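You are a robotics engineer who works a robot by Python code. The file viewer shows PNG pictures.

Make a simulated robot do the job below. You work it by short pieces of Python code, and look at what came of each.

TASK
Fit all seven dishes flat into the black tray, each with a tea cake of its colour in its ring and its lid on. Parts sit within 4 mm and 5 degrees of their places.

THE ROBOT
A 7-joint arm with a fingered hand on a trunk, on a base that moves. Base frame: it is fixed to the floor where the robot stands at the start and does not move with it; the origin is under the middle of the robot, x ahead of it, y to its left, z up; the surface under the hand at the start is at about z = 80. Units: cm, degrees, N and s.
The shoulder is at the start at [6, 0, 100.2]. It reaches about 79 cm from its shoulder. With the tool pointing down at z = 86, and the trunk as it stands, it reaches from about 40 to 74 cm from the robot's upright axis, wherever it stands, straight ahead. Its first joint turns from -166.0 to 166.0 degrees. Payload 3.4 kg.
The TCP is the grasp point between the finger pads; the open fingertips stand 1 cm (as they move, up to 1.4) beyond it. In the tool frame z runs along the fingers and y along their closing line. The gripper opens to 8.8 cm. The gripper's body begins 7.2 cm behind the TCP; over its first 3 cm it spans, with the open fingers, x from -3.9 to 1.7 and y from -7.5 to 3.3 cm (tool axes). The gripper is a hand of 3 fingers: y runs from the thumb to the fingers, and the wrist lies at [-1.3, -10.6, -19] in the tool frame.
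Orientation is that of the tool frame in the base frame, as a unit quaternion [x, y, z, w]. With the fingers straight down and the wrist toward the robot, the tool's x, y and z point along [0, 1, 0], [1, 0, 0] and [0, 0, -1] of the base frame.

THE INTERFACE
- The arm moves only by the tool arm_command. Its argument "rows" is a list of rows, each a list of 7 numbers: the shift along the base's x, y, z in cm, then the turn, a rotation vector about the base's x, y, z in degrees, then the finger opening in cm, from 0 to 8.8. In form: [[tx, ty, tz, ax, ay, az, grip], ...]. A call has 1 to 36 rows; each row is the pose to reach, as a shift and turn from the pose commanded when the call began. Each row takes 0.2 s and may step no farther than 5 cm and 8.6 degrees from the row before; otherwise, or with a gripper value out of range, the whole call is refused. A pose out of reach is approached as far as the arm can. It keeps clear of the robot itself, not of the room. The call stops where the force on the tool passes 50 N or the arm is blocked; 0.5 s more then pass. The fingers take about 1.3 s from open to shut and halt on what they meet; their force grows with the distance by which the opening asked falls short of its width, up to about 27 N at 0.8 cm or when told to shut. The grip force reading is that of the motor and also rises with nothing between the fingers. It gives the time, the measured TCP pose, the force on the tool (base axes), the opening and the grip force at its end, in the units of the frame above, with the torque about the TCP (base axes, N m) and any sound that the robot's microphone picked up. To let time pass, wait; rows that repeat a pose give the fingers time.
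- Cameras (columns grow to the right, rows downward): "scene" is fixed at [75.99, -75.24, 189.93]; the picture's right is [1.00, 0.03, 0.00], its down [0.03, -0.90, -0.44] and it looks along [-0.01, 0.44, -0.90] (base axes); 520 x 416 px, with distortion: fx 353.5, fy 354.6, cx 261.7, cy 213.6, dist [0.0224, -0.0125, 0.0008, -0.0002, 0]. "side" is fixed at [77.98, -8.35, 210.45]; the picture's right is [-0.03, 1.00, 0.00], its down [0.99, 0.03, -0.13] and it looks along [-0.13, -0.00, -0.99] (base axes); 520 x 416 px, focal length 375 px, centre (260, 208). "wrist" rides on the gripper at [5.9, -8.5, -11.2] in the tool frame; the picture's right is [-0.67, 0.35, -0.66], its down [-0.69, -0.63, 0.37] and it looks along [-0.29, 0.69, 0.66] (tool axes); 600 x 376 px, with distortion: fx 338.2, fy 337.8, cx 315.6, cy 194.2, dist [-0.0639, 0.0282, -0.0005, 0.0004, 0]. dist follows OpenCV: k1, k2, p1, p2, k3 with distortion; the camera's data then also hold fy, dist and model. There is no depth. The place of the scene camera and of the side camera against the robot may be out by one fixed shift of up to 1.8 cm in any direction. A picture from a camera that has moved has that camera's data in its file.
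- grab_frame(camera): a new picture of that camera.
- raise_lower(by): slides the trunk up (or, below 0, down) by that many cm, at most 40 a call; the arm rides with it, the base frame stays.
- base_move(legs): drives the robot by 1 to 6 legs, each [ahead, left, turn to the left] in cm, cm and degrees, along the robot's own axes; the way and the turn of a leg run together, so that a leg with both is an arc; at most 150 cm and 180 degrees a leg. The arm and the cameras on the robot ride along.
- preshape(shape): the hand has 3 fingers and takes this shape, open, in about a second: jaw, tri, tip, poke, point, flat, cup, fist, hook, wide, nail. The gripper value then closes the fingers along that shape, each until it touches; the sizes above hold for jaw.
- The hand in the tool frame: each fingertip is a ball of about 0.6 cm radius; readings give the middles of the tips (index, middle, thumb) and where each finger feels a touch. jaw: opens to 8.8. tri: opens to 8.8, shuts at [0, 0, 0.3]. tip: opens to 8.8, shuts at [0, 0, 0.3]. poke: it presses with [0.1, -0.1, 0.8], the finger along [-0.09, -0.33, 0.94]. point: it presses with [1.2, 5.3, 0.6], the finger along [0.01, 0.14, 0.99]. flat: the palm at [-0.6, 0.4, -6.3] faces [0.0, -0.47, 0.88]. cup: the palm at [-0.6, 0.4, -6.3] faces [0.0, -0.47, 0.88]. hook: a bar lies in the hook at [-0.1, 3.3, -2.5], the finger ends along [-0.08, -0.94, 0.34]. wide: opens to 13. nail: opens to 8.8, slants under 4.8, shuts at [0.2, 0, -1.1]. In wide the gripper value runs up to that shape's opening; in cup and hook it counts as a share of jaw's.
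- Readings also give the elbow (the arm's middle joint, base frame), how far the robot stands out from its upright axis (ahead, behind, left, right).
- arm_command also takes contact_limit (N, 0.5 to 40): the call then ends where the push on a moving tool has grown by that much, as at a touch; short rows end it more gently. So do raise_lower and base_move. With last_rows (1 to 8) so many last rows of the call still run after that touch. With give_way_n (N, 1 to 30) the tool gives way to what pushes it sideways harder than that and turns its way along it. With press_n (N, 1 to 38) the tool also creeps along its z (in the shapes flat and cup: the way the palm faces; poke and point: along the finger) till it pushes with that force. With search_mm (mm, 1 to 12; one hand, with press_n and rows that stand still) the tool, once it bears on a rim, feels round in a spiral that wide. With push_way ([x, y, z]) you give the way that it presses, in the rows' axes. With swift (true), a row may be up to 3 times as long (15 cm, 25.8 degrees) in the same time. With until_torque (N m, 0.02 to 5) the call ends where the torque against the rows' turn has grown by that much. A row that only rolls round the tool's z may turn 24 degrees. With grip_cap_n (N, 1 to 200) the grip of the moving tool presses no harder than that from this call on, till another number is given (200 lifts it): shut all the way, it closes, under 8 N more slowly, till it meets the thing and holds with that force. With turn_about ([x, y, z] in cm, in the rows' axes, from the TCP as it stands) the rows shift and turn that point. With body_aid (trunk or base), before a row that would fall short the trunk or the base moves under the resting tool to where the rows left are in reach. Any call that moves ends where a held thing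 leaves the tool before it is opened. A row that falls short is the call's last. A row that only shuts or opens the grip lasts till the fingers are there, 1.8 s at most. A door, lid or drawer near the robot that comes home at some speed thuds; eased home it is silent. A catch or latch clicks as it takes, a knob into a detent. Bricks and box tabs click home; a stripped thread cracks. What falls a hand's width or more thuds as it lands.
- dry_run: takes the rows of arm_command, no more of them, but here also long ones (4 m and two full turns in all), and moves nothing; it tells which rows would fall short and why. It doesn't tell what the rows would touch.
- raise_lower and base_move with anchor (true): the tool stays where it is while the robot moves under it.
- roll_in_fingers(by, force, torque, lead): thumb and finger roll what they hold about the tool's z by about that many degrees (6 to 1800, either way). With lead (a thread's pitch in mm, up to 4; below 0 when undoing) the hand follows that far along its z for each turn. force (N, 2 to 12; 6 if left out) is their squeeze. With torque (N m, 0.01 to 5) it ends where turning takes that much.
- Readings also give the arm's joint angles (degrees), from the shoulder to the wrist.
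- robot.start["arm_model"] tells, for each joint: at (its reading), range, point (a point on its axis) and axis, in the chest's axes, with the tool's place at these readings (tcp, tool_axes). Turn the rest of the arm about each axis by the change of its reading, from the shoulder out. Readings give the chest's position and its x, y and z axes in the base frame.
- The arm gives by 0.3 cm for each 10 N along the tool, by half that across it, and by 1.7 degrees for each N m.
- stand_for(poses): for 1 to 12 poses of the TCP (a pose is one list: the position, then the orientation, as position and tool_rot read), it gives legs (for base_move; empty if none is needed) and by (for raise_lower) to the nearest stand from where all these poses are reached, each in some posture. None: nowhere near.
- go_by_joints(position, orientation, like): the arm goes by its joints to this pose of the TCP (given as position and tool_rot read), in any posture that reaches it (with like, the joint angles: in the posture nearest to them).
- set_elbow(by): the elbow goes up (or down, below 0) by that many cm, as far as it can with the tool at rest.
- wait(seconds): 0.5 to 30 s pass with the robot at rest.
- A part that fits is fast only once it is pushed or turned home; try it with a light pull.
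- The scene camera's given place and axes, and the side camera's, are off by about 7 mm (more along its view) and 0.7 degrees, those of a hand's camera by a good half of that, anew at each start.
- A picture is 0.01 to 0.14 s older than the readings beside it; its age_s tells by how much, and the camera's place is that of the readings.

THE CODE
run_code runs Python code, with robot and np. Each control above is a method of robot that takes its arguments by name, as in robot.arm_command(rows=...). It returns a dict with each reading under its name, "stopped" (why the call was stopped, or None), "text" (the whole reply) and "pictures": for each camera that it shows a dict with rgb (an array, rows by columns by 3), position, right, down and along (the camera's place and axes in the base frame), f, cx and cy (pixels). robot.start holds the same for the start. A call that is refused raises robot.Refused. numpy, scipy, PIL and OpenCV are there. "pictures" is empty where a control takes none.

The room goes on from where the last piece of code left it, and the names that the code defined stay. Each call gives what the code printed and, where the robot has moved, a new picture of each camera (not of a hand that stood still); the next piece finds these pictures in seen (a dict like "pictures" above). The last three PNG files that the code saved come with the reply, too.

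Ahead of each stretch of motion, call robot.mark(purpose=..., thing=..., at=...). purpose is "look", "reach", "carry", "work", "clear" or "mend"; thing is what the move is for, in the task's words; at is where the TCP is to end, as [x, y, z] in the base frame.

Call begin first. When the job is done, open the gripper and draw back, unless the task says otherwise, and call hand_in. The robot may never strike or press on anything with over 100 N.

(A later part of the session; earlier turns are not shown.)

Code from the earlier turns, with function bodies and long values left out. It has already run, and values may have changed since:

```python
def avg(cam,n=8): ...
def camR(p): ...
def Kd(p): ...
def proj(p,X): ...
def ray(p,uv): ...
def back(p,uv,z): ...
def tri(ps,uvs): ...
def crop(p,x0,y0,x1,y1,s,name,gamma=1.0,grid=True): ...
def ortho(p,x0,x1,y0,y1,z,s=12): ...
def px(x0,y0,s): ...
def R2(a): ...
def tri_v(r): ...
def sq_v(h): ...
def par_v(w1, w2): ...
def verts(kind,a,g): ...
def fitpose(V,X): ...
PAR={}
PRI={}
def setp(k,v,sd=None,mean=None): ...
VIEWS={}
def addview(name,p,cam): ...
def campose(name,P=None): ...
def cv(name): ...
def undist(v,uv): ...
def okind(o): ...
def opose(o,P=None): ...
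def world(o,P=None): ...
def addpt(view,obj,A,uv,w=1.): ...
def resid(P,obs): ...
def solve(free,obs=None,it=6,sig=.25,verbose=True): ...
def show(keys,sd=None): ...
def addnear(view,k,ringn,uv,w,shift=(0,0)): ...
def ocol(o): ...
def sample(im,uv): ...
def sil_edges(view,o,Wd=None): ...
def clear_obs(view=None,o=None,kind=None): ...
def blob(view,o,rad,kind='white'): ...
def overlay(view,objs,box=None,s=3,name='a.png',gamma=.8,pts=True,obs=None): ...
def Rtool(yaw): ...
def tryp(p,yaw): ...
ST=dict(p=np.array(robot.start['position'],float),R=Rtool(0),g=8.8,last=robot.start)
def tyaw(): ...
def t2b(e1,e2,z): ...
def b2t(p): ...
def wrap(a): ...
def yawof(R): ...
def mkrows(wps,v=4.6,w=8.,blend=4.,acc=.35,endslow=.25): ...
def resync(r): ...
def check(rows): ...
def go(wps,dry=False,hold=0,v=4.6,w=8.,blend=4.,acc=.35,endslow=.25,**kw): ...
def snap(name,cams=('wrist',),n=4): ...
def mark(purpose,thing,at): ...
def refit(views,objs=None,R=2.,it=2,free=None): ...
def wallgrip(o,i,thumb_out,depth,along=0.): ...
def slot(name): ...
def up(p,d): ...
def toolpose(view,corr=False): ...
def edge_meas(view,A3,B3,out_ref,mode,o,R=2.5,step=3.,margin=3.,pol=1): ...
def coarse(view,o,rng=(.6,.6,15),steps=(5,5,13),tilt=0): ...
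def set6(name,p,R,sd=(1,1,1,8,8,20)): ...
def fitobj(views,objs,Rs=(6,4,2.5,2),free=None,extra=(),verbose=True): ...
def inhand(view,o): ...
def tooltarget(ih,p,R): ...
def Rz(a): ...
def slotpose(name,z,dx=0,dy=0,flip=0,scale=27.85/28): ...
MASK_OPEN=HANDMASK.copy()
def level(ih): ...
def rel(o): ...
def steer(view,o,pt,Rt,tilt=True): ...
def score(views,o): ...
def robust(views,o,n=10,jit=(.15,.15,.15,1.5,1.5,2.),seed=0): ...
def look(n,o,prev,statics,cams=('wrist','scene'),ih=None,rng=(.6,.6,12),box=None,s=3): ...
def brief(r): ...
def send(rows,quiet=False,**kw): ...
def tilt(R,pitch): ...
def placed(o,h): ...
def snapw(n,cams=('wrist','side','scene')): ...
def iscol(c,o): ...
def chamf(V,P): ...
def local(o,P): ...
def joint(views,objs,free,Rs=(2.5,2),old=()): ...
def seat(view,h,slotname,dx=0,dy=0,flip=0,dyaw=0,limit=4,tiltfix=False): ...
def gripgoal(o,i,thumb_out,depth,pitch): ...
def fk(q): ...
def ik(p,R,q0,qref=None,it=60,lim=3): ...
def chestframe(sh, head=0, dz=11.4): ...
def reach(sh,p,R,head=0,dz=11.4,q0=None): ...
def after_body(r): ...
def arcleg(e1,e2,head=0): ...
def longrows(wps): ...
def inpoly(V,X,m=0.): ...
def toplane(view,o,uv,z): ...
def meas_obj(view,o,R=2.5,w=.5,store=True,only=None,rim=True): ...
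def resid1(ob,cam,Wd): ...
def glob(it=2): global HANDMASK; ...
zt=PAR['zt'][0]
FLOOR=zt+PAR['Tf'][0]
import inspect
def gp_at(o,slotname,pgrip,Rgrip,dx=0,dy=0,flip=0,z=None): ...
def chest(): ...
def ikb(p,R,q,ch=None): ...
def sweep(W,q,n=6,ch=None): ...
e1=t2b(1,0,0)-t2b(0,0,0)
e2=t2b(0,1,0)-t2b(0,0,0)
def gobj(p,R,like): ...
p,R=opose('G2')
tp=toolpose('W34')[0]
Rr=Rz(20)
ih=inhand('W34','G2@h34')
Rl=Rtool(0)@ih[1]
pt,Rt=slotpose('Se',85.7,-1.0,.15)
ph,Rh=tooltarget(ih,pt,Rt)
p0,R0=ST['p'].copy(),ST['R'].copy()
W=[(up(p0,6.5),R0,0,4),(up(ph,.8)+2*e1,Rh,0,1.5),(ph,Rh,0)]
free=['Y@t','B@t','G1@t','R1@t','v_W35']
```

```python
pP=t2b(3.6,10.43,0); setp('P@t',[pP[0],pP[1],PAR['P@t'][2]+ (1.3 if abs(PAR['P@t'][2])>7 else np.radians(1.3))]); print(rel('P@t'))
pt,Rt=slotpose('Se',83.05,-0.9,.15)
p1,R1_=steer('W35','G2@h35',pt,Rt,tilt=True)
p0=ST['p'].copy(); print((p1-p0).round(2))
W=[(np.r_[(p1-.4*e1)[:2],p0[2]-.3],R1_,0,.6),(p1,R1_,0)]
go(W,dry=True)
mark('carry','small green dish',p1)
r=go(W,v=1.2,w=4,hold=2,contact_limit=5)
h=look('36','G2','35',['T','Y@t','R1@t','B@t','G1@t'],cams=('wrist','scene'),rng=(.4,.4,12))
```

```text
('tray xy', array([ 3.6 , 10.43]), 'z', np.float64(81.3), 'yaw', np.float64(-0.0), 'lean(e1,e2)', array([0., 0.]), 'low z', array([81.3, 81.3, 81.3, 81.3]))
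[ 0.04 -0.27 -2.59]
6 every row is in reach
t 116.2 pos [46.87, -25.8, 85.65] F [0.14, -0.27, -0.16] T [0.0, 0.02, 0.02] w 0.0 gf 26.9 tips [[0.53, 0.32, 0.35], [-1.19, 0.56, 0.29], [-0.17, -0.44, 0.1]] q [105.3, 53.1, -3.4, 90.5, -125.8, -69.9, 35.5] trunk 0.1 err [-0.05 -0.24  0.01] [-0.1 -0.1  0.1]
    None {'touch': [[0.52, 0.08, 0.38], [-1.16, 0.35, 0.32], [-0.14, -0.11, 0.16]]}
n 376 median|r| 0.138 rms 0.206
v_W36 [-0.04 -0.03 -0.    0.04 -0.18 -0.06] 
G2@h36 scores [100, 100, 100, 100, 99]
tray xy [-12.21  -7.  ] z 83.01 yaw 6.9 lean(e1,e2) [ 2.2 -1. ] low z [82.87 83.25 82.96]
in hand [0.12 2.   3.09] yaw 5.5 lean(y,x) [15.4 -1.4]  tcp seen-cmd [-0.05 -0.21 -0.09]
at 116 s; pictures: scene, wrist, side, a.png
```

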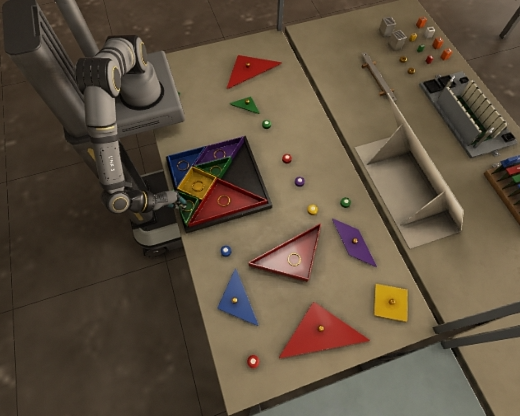

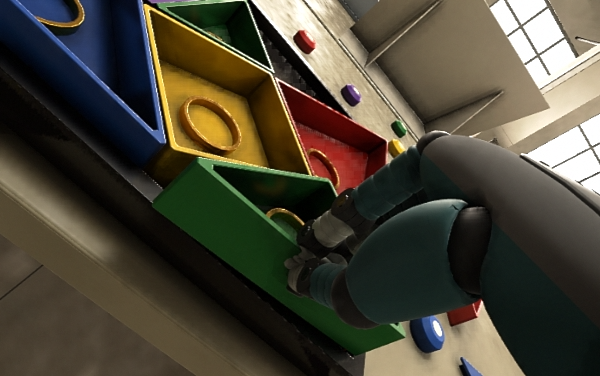

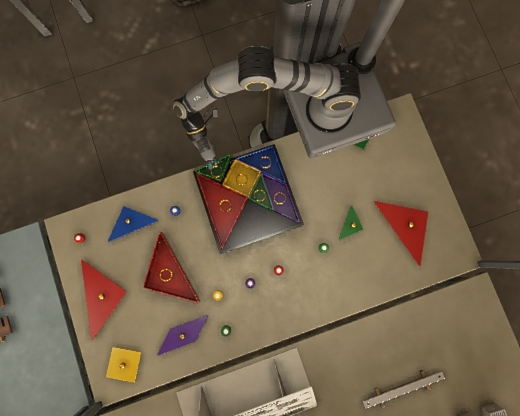

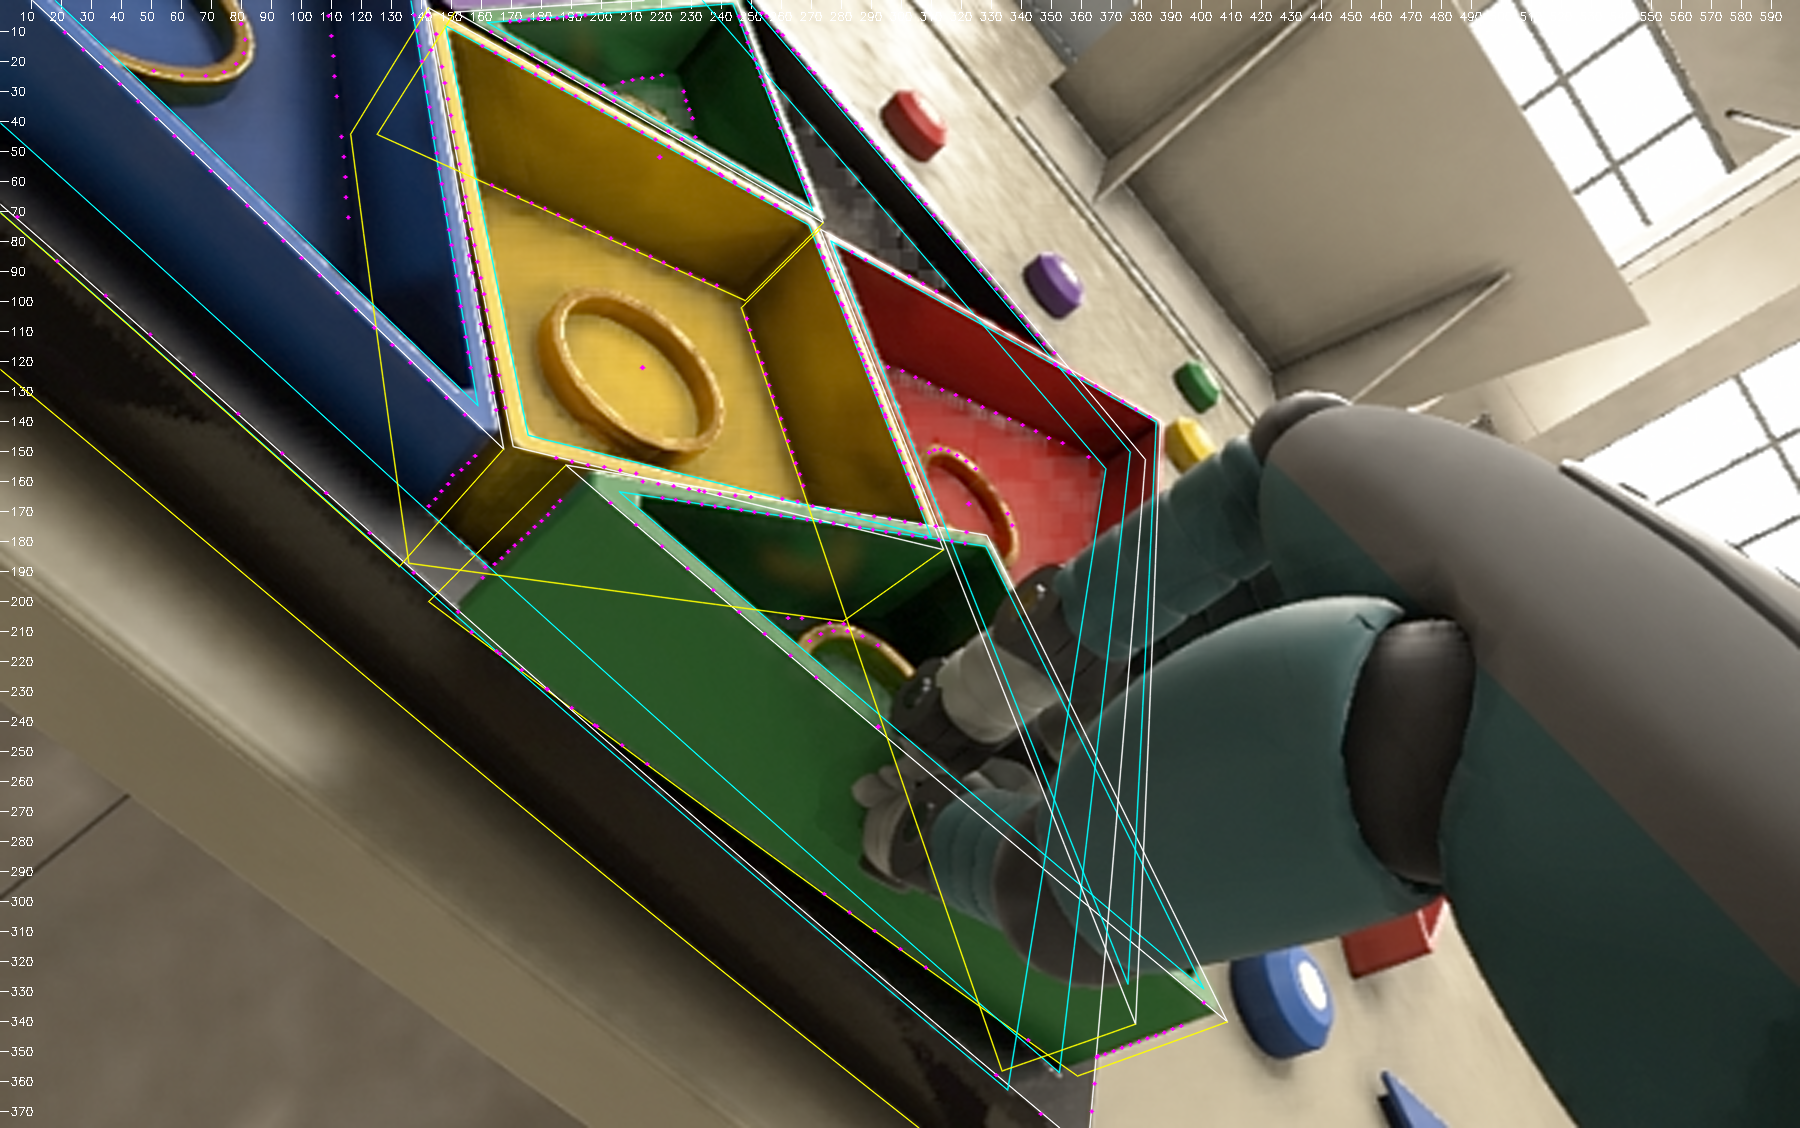

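```python
pt,Rt=slotpose('Se',82.95,0.2,.15)
p1,R1_=steer('W36','G2@h36',pt,Rt,tilt=True)
p0=ST['p'].copy(); print((p1-p0).round(2))
p2=up(p1,FLOOR-82.95-.3)
mark('carry','small green dish',p2)
r=go([(p1,R1_,0,.1),(p2,R1_,0)],v=.45,w=2.5,contact_limit=4)
h=look('37','G2','36',['T','Y@t','R1@t','B@t','G1@t'],cams=('wrist','scene'),rng=(.4,.4,8))
```

```text
[ 1.    0.99 -0.16]
t 119.0 pos [47.9, -24.61, 83.8] F [-0.8, 1.1, -0.6] T [0.0, 0.06, 0.02] w 0.0 gf 27.4 tips [[0.47, 0.18, 0.33], [-1.1, 0.59, 0.25], [-0.21, -0.47, 0.23]] q [107.9, 53.2, -0.3, 96.9, -119.1, -63.6, 31.7] trunk 0.0 err [-0.01 -0.04  0.  ] [ 0.2 -0.1  0.1]
    stopped in row 10: the force on the tool changed by as much as was asked; the commanded pose now lies on the row's line, as far along as the tool got {'touch': [[0.42, 0.09, 0.32], [-1.16, 0.32, 0.2], [-0.24, -0.1, 0.21]]}
n 370 median|r| 0.117 rms 0.233
v_W37 [-0.05 -0.08  0.11  0.05 -0.17 -0.01] 
G2@h37 scores [50, 45, 45, 40, 23]
tray xy [-10.23  -7.02] z 81.21 yaw -1.8 lean(e1,e2) [-2.6  1.7] low z [81.4  80.89 81.28]
in hand [-0.1   2.37  3.28] yaw 3.9 lean(y,x) [12.8  0.4]  tcp seen-cmd [ 0.14 -0.09 -0.07]
at 119 s; pictures: scene, wrist, side, a.png
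```

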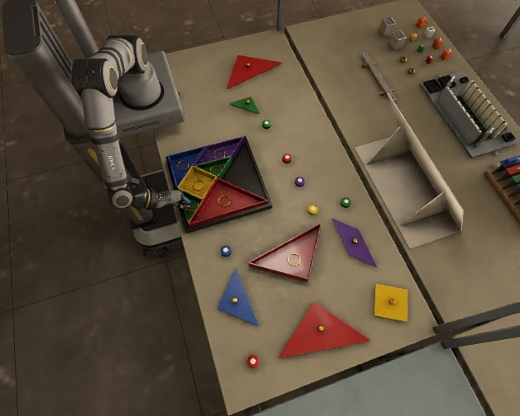

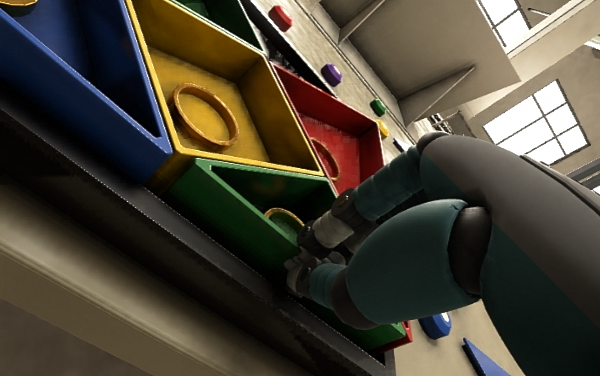

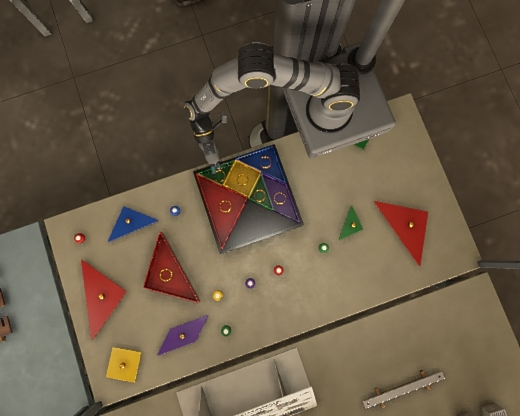

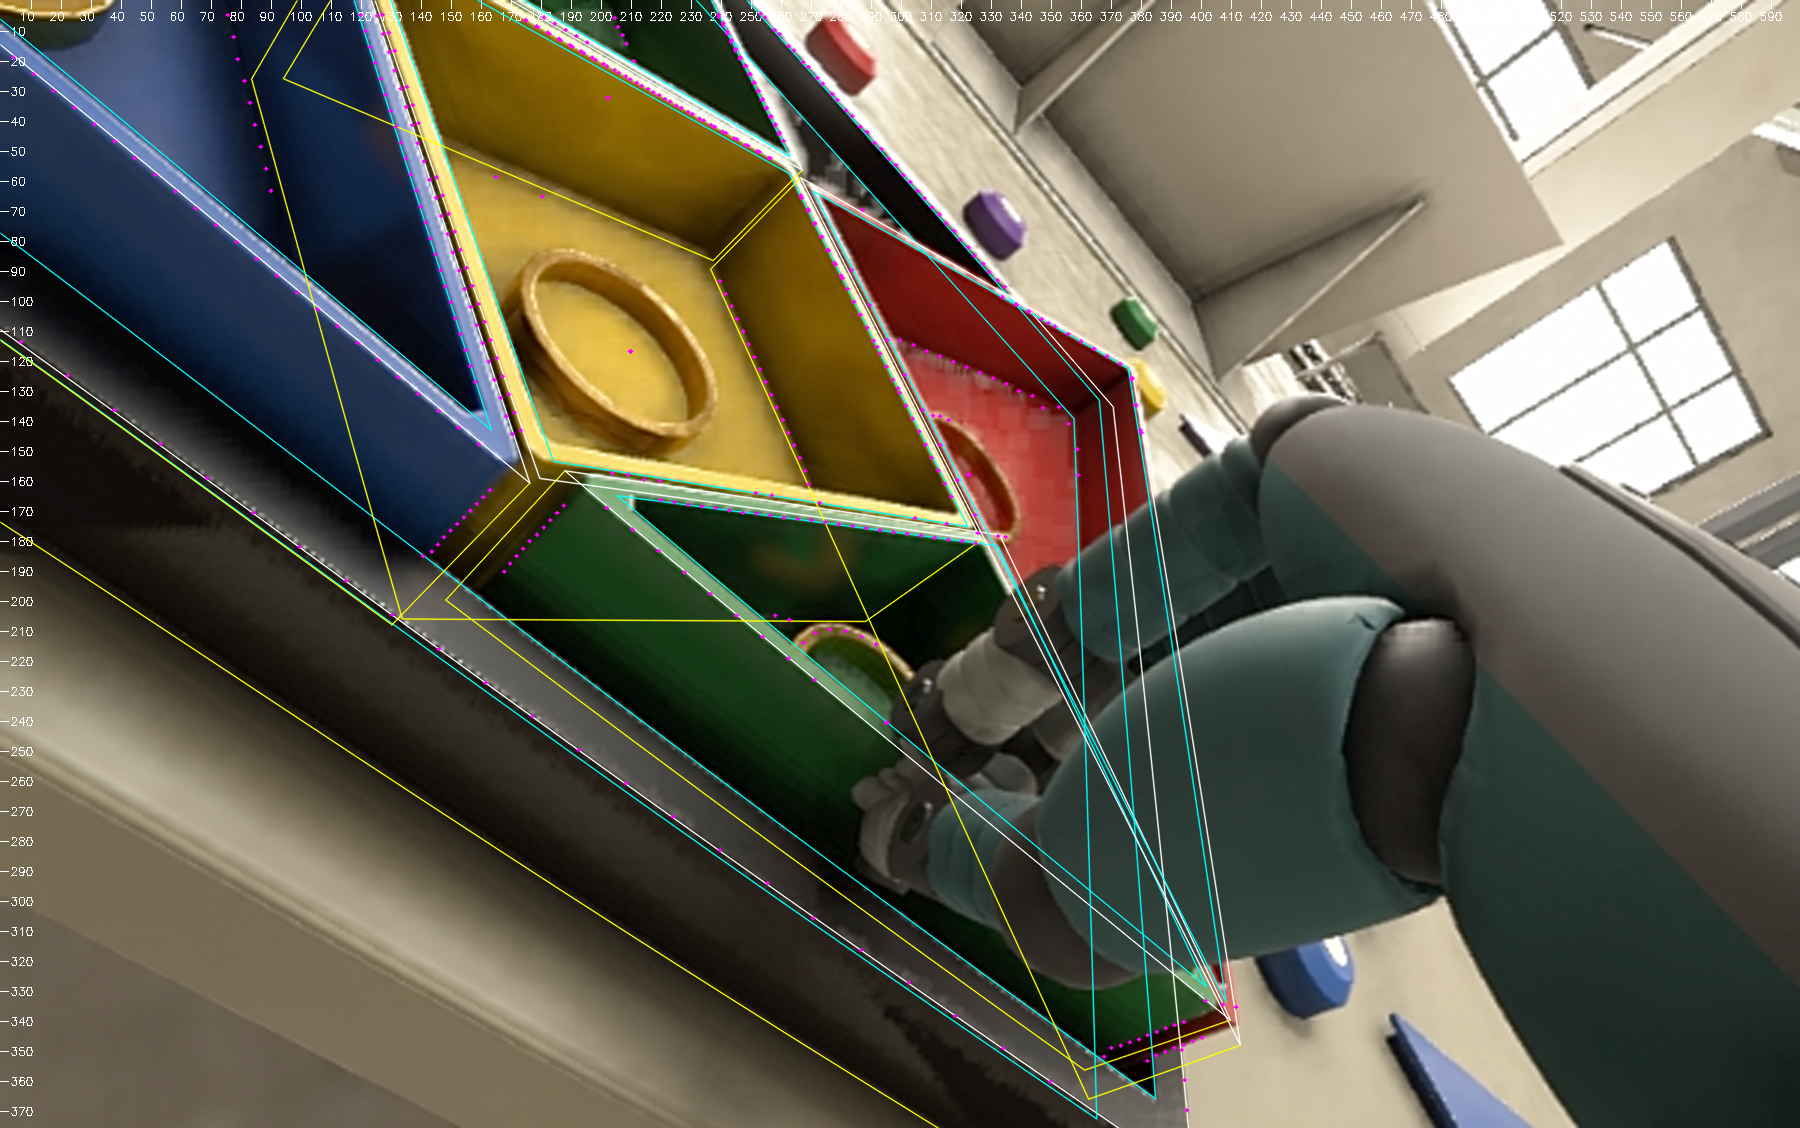

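```python
p0,R0=ST['p'].copy(),ST['R'].copy()
mark('clear','small green dish',up(p0,7))
r=send([[0,0,0,0,0,0,1.1]])
r=go([(up(p0,2.2),R0,1.1,.5),(up(p0,7.5)+3*e1,tilt(R0,-8),3.0)],v=3)
HANDMASK=MASK_OPEN
snapw('38')
pt,Rt=slotpose('Se',FLOOR,.3,.15); set6('G2@tmp',pt,Rt); placed('G2','G2@tmp')
objs=['Y@t','B@t','G1@t','R1@t','P@t','G2@t']
fitobj(['W38'],['T']+objs,(5,3,2),free=objs+['v_W38'])
for o in objs: print(o,rel(o)[1],rel(o)[5])
print(PAR['v_W38'].round(2))
overlay('W38',['T']+objs,None,3,'a.png',.7)
```

```text
t 120.5 pos [48.0, -24.69, 83.9] F [0.17, -0.29, 2.18] T [-0.01, 0.05, 0.01] w 1.5 gf 0.1 tips [[0.54, 1.17, 0.31], [-0.92, 1.06, 0.28], [-0.03, -1.27, 0.25]] q [107.9, 53.0, -0.3, 97.0, -119.1, -63.7, 31.6] trunk 0.0 err [ 0.09 -0.12  0.1 ] [ 0.2 -0.3  0.1]
    None {'touch': [None, None, [0.26, -1.47, 0.9]]}
t 122.1 pos [50.7, -23.48, 91.41] F [-0.9, 0.6, 1.1] T [-0.01, -0.01, 0.02] w 2.92 gf 0.0 tips [[0.49, 2.11, 0.38], [-0.86, 2.08, 0.27], [-0.02, -2.11, 0.3]] q [98.3, 35.6, -3.2, 105.6, -122.8, -59.6, 44.7] trunk 0.0 err [-0.01  0.01  0.11] [ 0.1 -0.3  0. ]
n 788 median|r| 0.079 rms 0.15
Y@t [-6.8   0.52] -134.7
B@t [-10.  10.] 134.9
G1@t [0.45 4.27] -90.1
R1@t [ 0.07 -7.92] 90.5
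P@t [ 3.53 10.48] -0.4
G2@t [-10.65  -6.53] 1.2
[-0.09 -0.11  0.02 -0.1  -0.   -0.09]
at 122 s; pictures: scene, wrist, side, a.png
```

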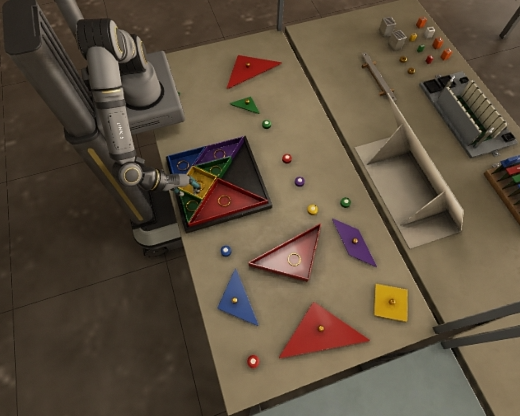

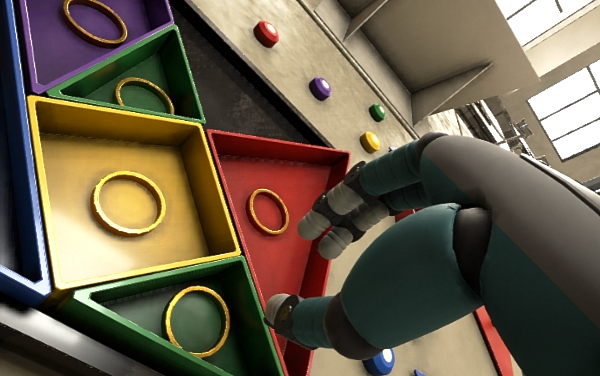

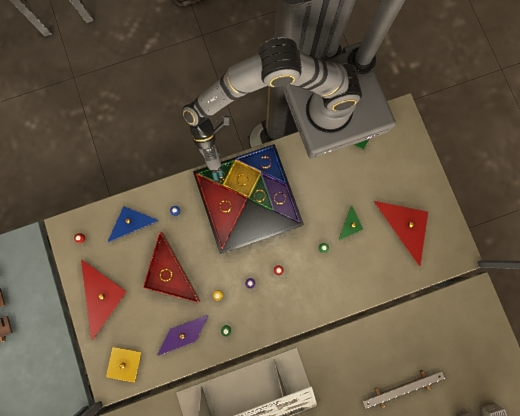

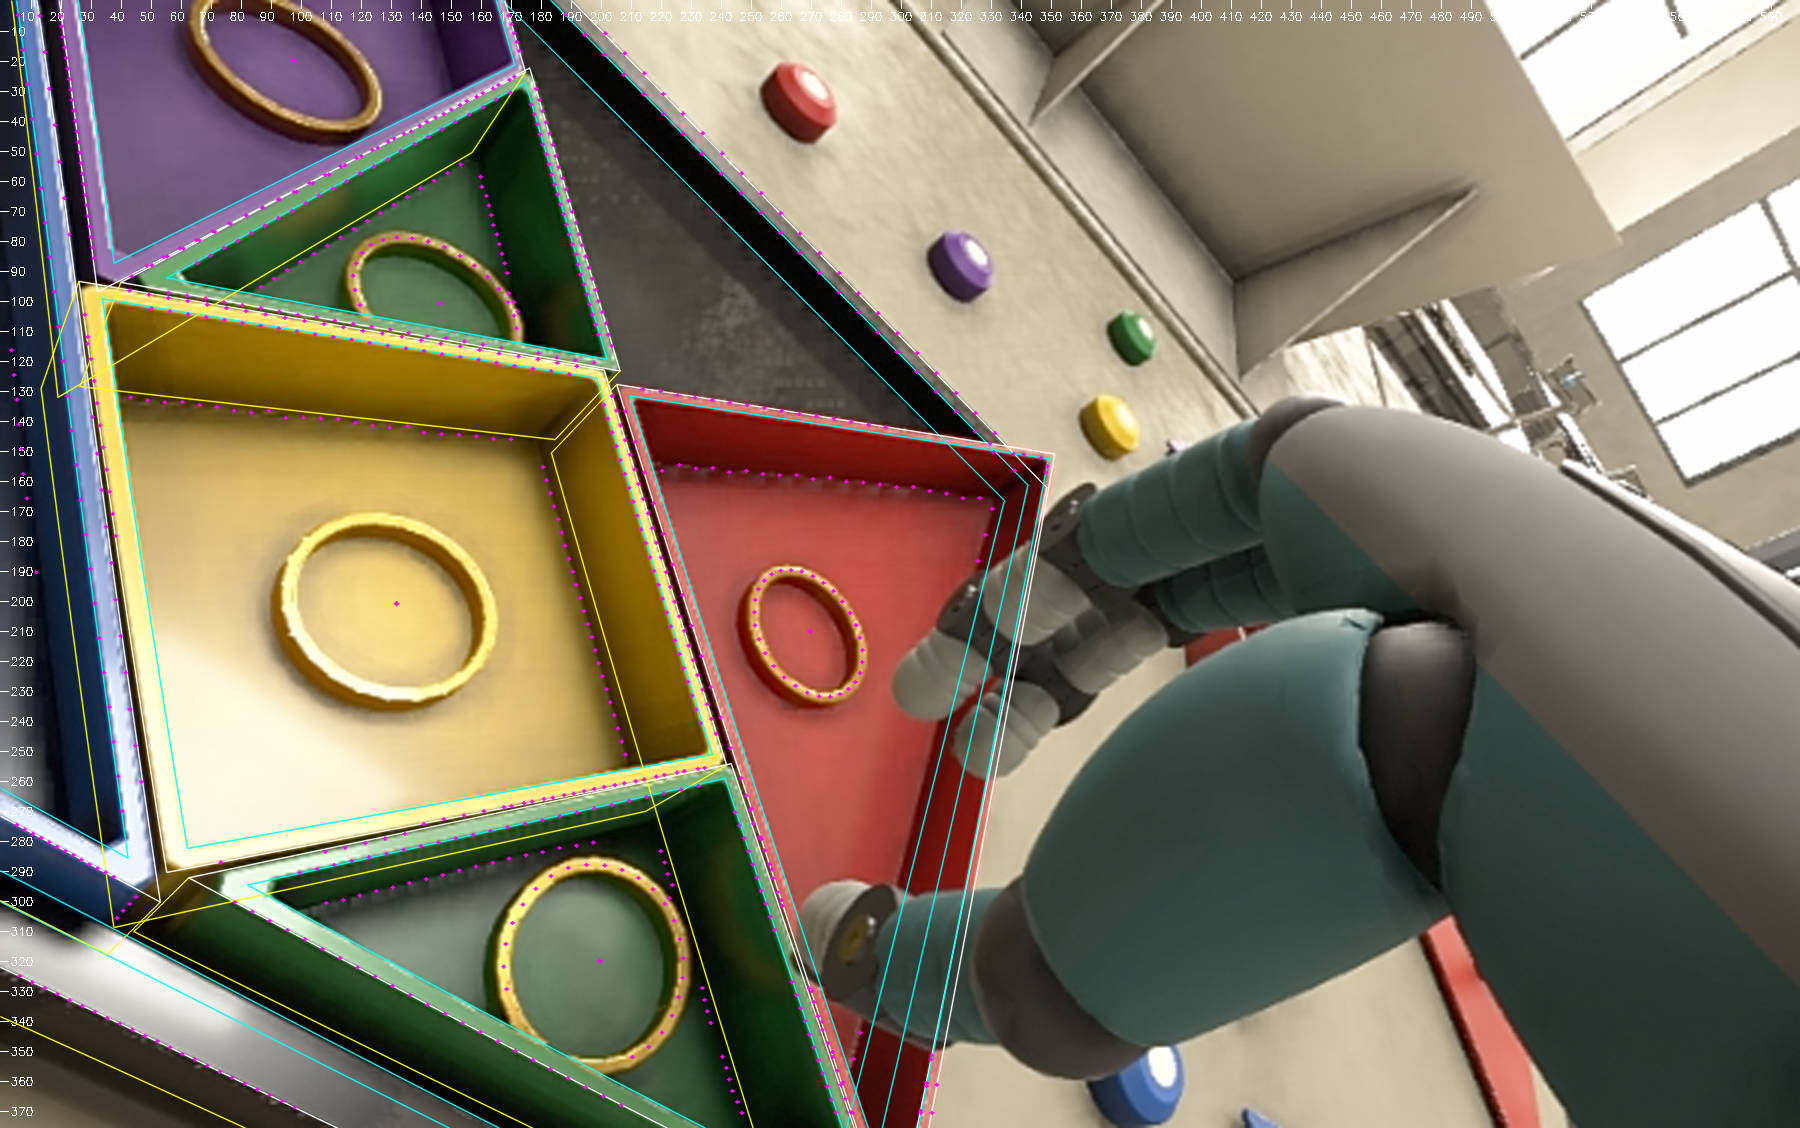

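```python
v=cv('W38'); tp,tR=toolpose('W38',True)
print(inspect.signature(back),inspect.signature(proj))
def ray_tool(u,w):
    P=back(v,np.array([[u,w]],float),80.)
    P=np.array(P).reshape(-1)[:3]; c=np.array(v['position']); o=tR.T@(c-tp); d=tR.T@(P-c); return o,d/np.linalg.norm(d)
def onx(u,w,x):
    o,d=ray_tool(u,w); return (o+d*(x-o[0])/d[0]).round(2)
try:
    print('idx DIP pin',onx(322,198,1.15),'PIP pin',onx(356,173,1.2))
    print('thumb IP pin',onx(289,305,.7))
    for t in ST['last']['fingertips']: print(t,proj(v,(tp+tR@np.array(t))[None]))
except Exception as e: print('ERR',e)
crop(VIEWS['W38'],250,120,450,376,5,'a.png',.7)
crop(VIEWS['W36'],400,300,460,365,12,'b.png',.7)
crop(VIEWS['W38'],240,10,400,165,6,'c.png',.8)
print({k:np.round(PAR[k],3) for k in PAR if len(np.atleast_1d(PAR[k]))<=2 or k.startswith('c')})
```

```text
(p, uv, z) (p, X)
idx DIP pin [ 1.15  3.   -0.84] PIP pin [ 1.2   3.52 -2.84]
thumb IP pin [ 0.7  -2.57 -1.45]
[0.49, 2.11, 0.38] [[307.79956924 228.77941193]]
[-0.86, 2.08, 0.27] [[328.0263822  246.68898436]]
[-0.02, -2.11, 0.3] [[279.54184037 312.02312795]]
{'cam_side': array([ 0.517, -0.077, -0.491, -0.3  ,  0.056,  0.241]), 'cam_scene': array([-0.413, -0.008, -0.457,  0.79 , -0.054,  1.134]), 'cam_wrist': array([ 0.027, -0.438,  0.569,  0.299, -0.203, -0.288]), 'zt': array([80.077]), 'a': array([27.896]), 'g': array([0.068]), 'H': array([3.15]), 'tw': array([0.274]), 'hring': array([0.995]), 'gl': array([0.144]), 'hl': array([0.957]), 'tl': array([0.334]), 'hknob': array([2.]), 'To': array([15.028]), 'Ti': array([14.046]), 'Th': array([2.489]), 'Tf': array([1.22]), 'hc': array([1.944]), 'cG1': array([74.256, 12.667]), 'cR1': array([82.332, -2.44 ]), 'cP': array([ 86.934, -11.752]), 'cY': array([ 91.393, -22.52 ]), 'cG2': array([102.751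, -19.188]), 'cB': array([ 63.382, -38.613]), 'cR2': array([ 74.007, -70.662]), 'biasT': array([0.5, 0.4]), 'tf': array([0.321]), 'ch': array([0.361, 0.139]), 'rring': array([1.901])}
at 122 s; pictures: a.png, b.png, c.png
```

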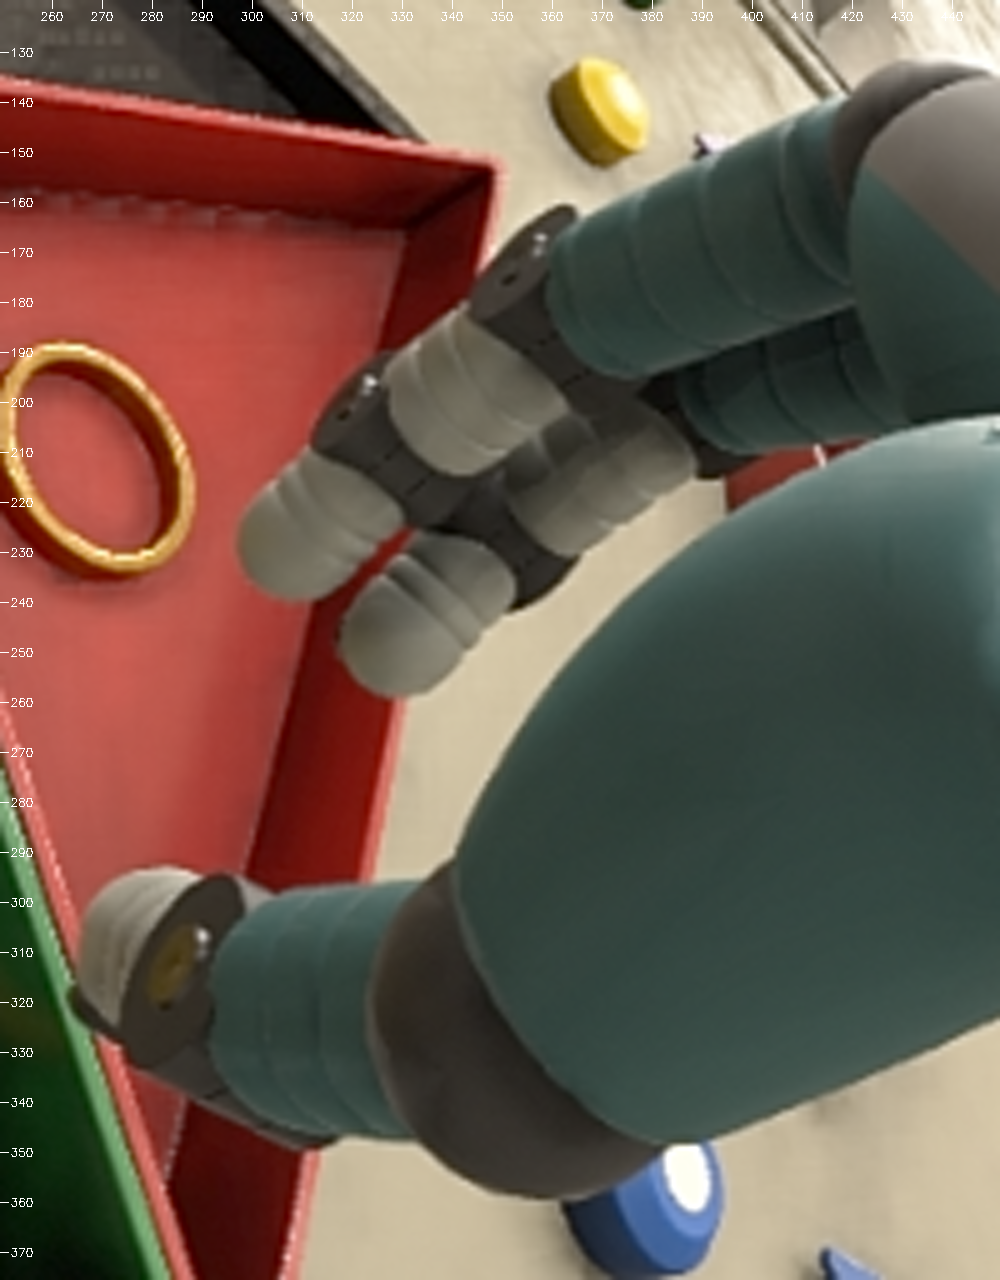

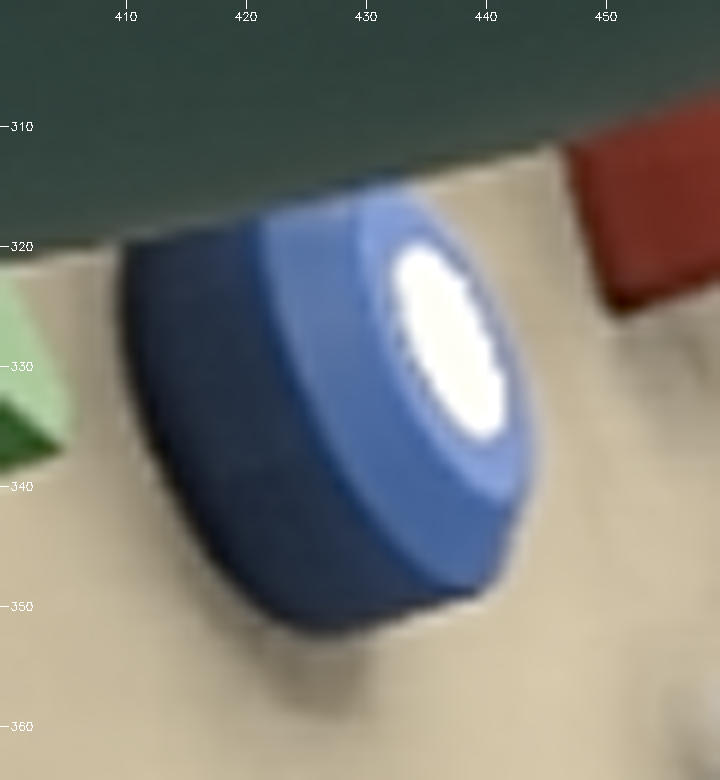

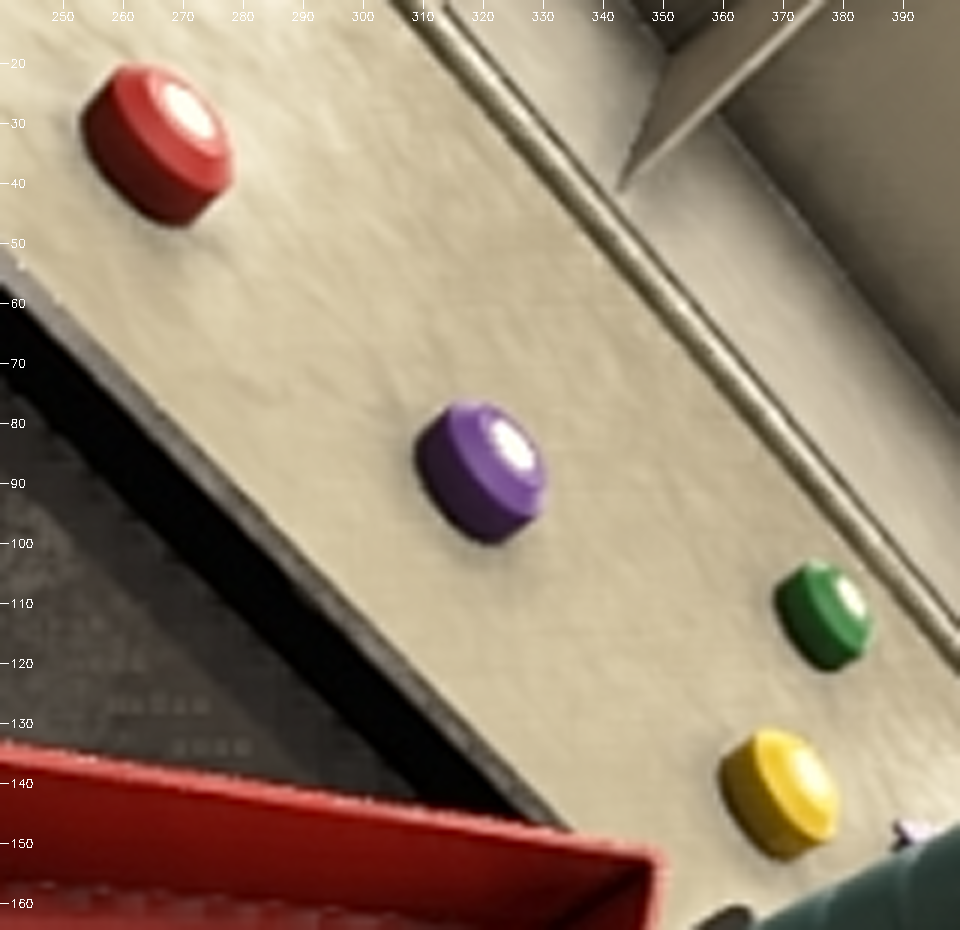

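```python
def nominal(o):
    s=SLOTOF[o]; p,R=slotpose(s,FLOOR); return b2t(p[:2]),wrap(yawof_obj(R)-tyaw())
def yawof_obj(R): return np.degrees(np.arctan2(R[1,0],R[0,0]))
SLOTOF={'Y@t':'Q','B@t':'M','G1@t':'Si','R1@t':'Lb','P@t':'P','G2@t':'Se','R2@t':'La'}
def report(objs=None):
    for o in objs or [k for k in SLOTOF if k in PAR]:
        n,y=nominal(o); d=rel(o)[1]-n; dy=rel(o)[5]-y
        if o[0]=='Y': dy=(dy+45)%90-45
        if o[0]=='P': dy=(dy+90)%180-90
        print(o,'off',d.round(2),'|%.2f|'%np.linalg.norm(d),'yaw %.1f'%wrap(dy))
report()
nn=-(e1+e2)/np.sqrt(2); tt=(-e1+e2)/np.sqrt(2)
pG=opose('G1@t')[0]
Rp=Rtool(tyaw()+45); print(Rp[:,1],-nn,Rp[:,0],tt)
def pushpose(d):   # d: how far the finger pads are past the wall's inner face
    c=pG+nn*(2.547-.6+d)+tt*1.3     # middle between the two finger balls
    p=c-Rp[:,1]*2.1+Rp[:,0]*.2; p[2]=84.05; return p
pa=pushpose(-.6); pb=pushpose(.5)
W=[(up(pa,2.2),Rp,3.0,1.5),(pa,Rp,3.0)]
go(W+[(pb,Rp,3.0)],dry=True)
```

```text
Y@t off [0.16 0.52] |0.54| yaw 0.3
B@t off [-0.15  0.15] |0.22| yaw -0.1
G1@t off [0.45 0.19] |0.49| yaw -0.1
R1@t off [0.07 0.24] |0.25| yaw 0.5
P@t off [0.05 0.04] |0.06| yaw -0.4
G2@t off [0.39 0.43] |0.58| yaw 1.2
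[0.40549213 0.91409853 0.        ] [0.40549213 0.91409853 0.        ] [-0.91409853  0.40549213  0.        ] [-0.91409853  0.40549213  0.        ]
10 every row is in reach
at 122 s; pictures: scene, wrist, side
```

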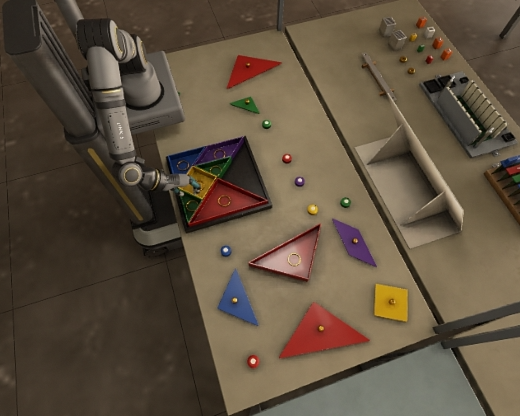

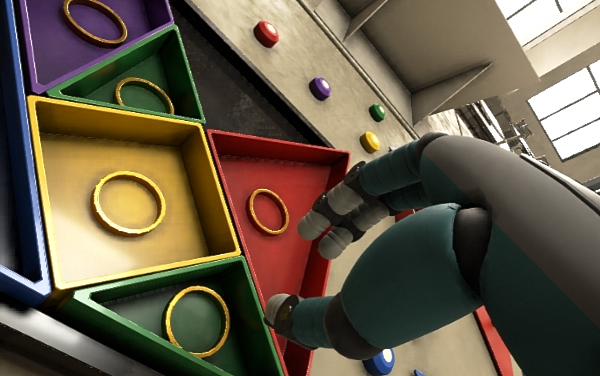

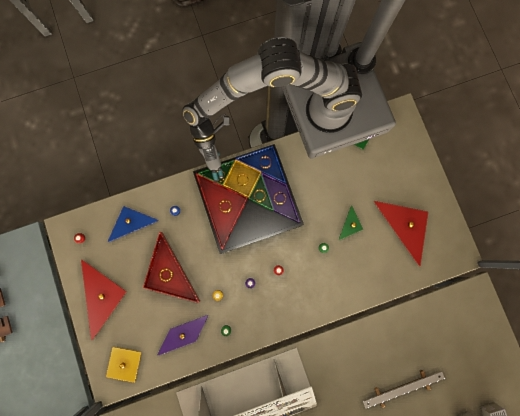

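```python
mark('work','small green, yellow and green dishes',pb)
r=go(W,v=2.5,w=7,contact_limit=None) if 0 else go(W,v=2.5,w=7)
r=go([(pb,Rp,3.0)],v=.35,hold=1,contact_limit=8)
snapw('39',('wrist',))
objs=['Y@t','B@t','G1@t','R1@t','P@t']
for o in ['Y@t','G1@t']: PAR[o][:2]+=nn[:2]*.4
fitobj(['W39'],['T','B@t','P@t'],(5,3,2),free=['v_W39'])
for o in ['Y@t','G1@t']: PRI[o]=(PAR[o].copy(),PRI[o][1])
fitobj(['W39'],['T']+objs,(6,4,2.5,2),free=['Y@t','G1@t','v_W39'])
report(); print(PAR['v_W39'].round(2))
overlay('W39',['T']+objs,None,3,'a.png',.7)
```

```text
t 124.7 pos [54.33, -12.08, 84.16] F [0.3, 0.1, -0.4] T [-0.02, -0.02, 0.01] w 2.89 gf 0.0 tips [[0.49, 2.11, 0.38], [-0.86, 2.08, 0.27], [-0.02, -2.11, 0.3]] q [83.2, 44.0, 2.7, 105.1, -147.5, -58.9, 30.7] trunk 0.0 err [0.05 0.05 0.11] [ 0.2  0.2 -0.2]
t 126.3 pos [53.78, -13.02, 84.18] F [1.2, 0.3, -0.7] T [0.0, -0.02, 0.0] w 2.92 gf 0.1 tips [[0.49, 2.11, 0.38], [-0.86, 2.08, 0.27], [-0.02, -2.11, 0.3]] q [83.8, 44.7, 1.9, 103.4, -147.9, -60.3, 30.2] trunk 0.0 err [-0.06  0.11  0.13] [ 0.2  0.2 -0.2]
n 268 median|r| 0.111 rms 0.163
Traceback (most recent call last):
  File "code79", line 9, in <module>
    for o in ['Y@t','G1@t']: PRI[o]=(PAR[o].copy(),PRI[o][1])
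                                                   ~~~^^^
KeyError: 'Y@t'
at 126 s; pictures: scene, wrist, side
```

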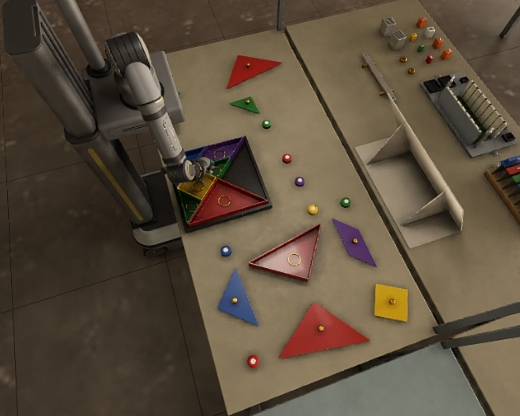

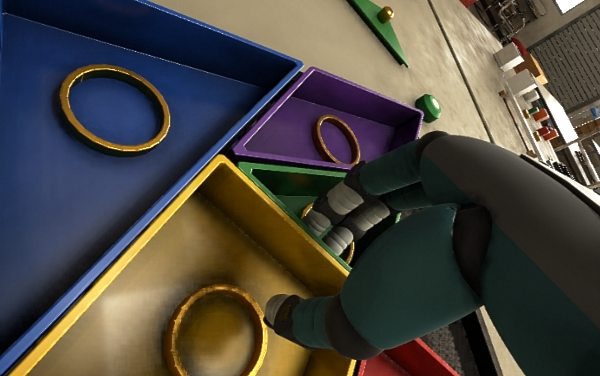

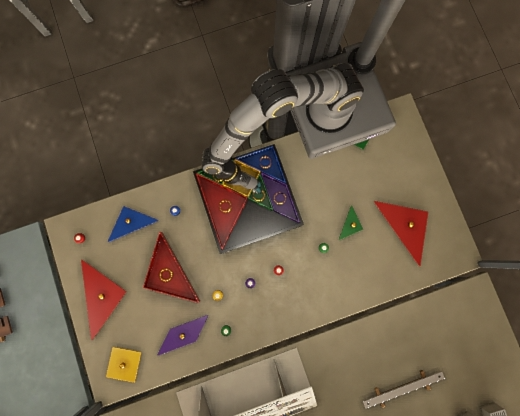

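```python
fitobj(['W39'],['T']+objs,(6,4,2.5,2),free=['Y@t','G1@t','v_W39'])
report(); print(PAR['v_W39'].round(2))
overlay('W39',['T']+objs,None,3,'a.png',.7)
```

```text
n 396 median|r| 0.094 rms 0.158
Y@t off [-0.04  0.32] |0.32| yaw 0.2
B@t off [-0.15  0.15] |0.22| yaw -0.1
G1@t off [-12.23   0.17] |12.23| yaw -16.7
R1@t off [0.07 0.24] |0.25| yaw 0.5
P@t off [0.05 0.04] |0.06| yaw -0.4
G2@t off [0.39 0.43] |0.58| yaw 1.2
[ 0.02 -0.14  0.08  0.07  0.11 -0.01]
at 126 s; pictures: a.png
```

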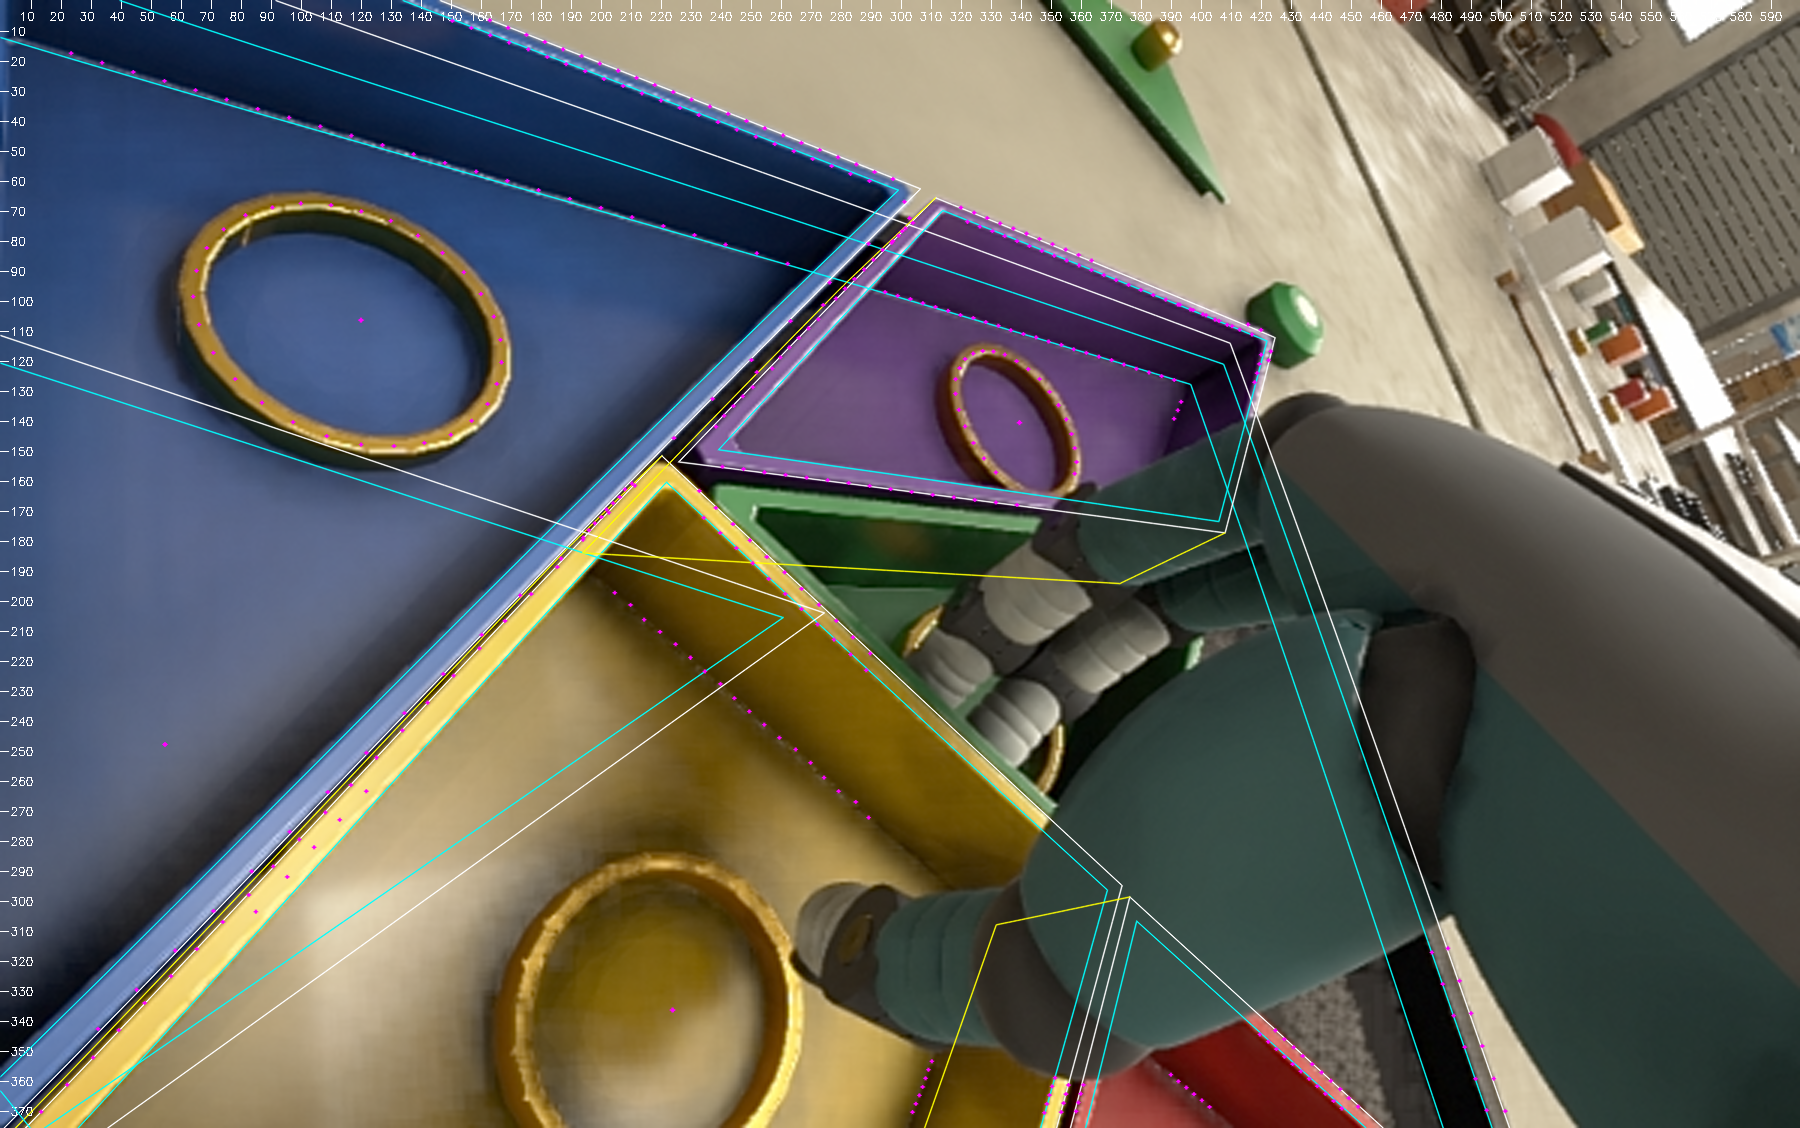

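```python
pG2=t2b(0.45,4.27,0)[:2]+nn[:2]*.59; setp('G1@t',[pG2[0],pG2[1],tyaw()-90.1])
PAR['Y@t'][:2]+=nn[:2]*.2; PAR['G2@t'][:2]+=nn[:2]*.44
def anchor(o,s=.25,sy=1.5): PRI[o]=(PAR[o].copy(),np.array([s,s,sy]))
for o in SLOTOF:
    if o in PAR: anchor(o)
report()
pc=ST['p']+nn*.22
CZ=zt+.92+.33
def cakegrip(c,yaw):
    R=Rtool(tyaw()+yaw); return np.r_[PAR[c],CZ]+R[:,0]*.12,R
pk,Rk=cakegrip('cR1',-15)
W=[(pc-nn*.5+[0,0,.3],Rp,3.0,.2),(up(pc-nn*.5,4),Rp,3.0,2),(up(pk,6),Rk,5.2,2),(up(pk,3.2),Rk,5.2)]
pr=np.r_[opose('R1@t')[0][:2],CZ+1.6]
print(robot.dry_run(rows=longrows([w[:3] for w in W]+[(pk,Rk,5.2),(up(pk,6),Rk,3),(up(pr,4),Rk,3),(pr,Rk,3)]))['text'])
```

```text
Y@t off [-0.18  0.17] |0.25| yaw 0.2
B@t off [-0.15  0.15] |0.22| yaw -0.1
G1@t off [ 0.03 -0.23] |0.23| yaw -0.1
R1@t off [0.07 0.24] |0.25| yaw 0.5
P@t off [0.05 0.04] |0.06| yaw -0.4
G2@t off [0.08 0.12] |0.15| yaw 1.2
every row is in reach
fingertips at the last pose, as now bent (base frame): [[63.1, -20.4, 82.6], [63.3, -21.8, 82.6], [59.0, -21.3, 82.6]]
at 126 s; pictures: scene, wrist, side
```

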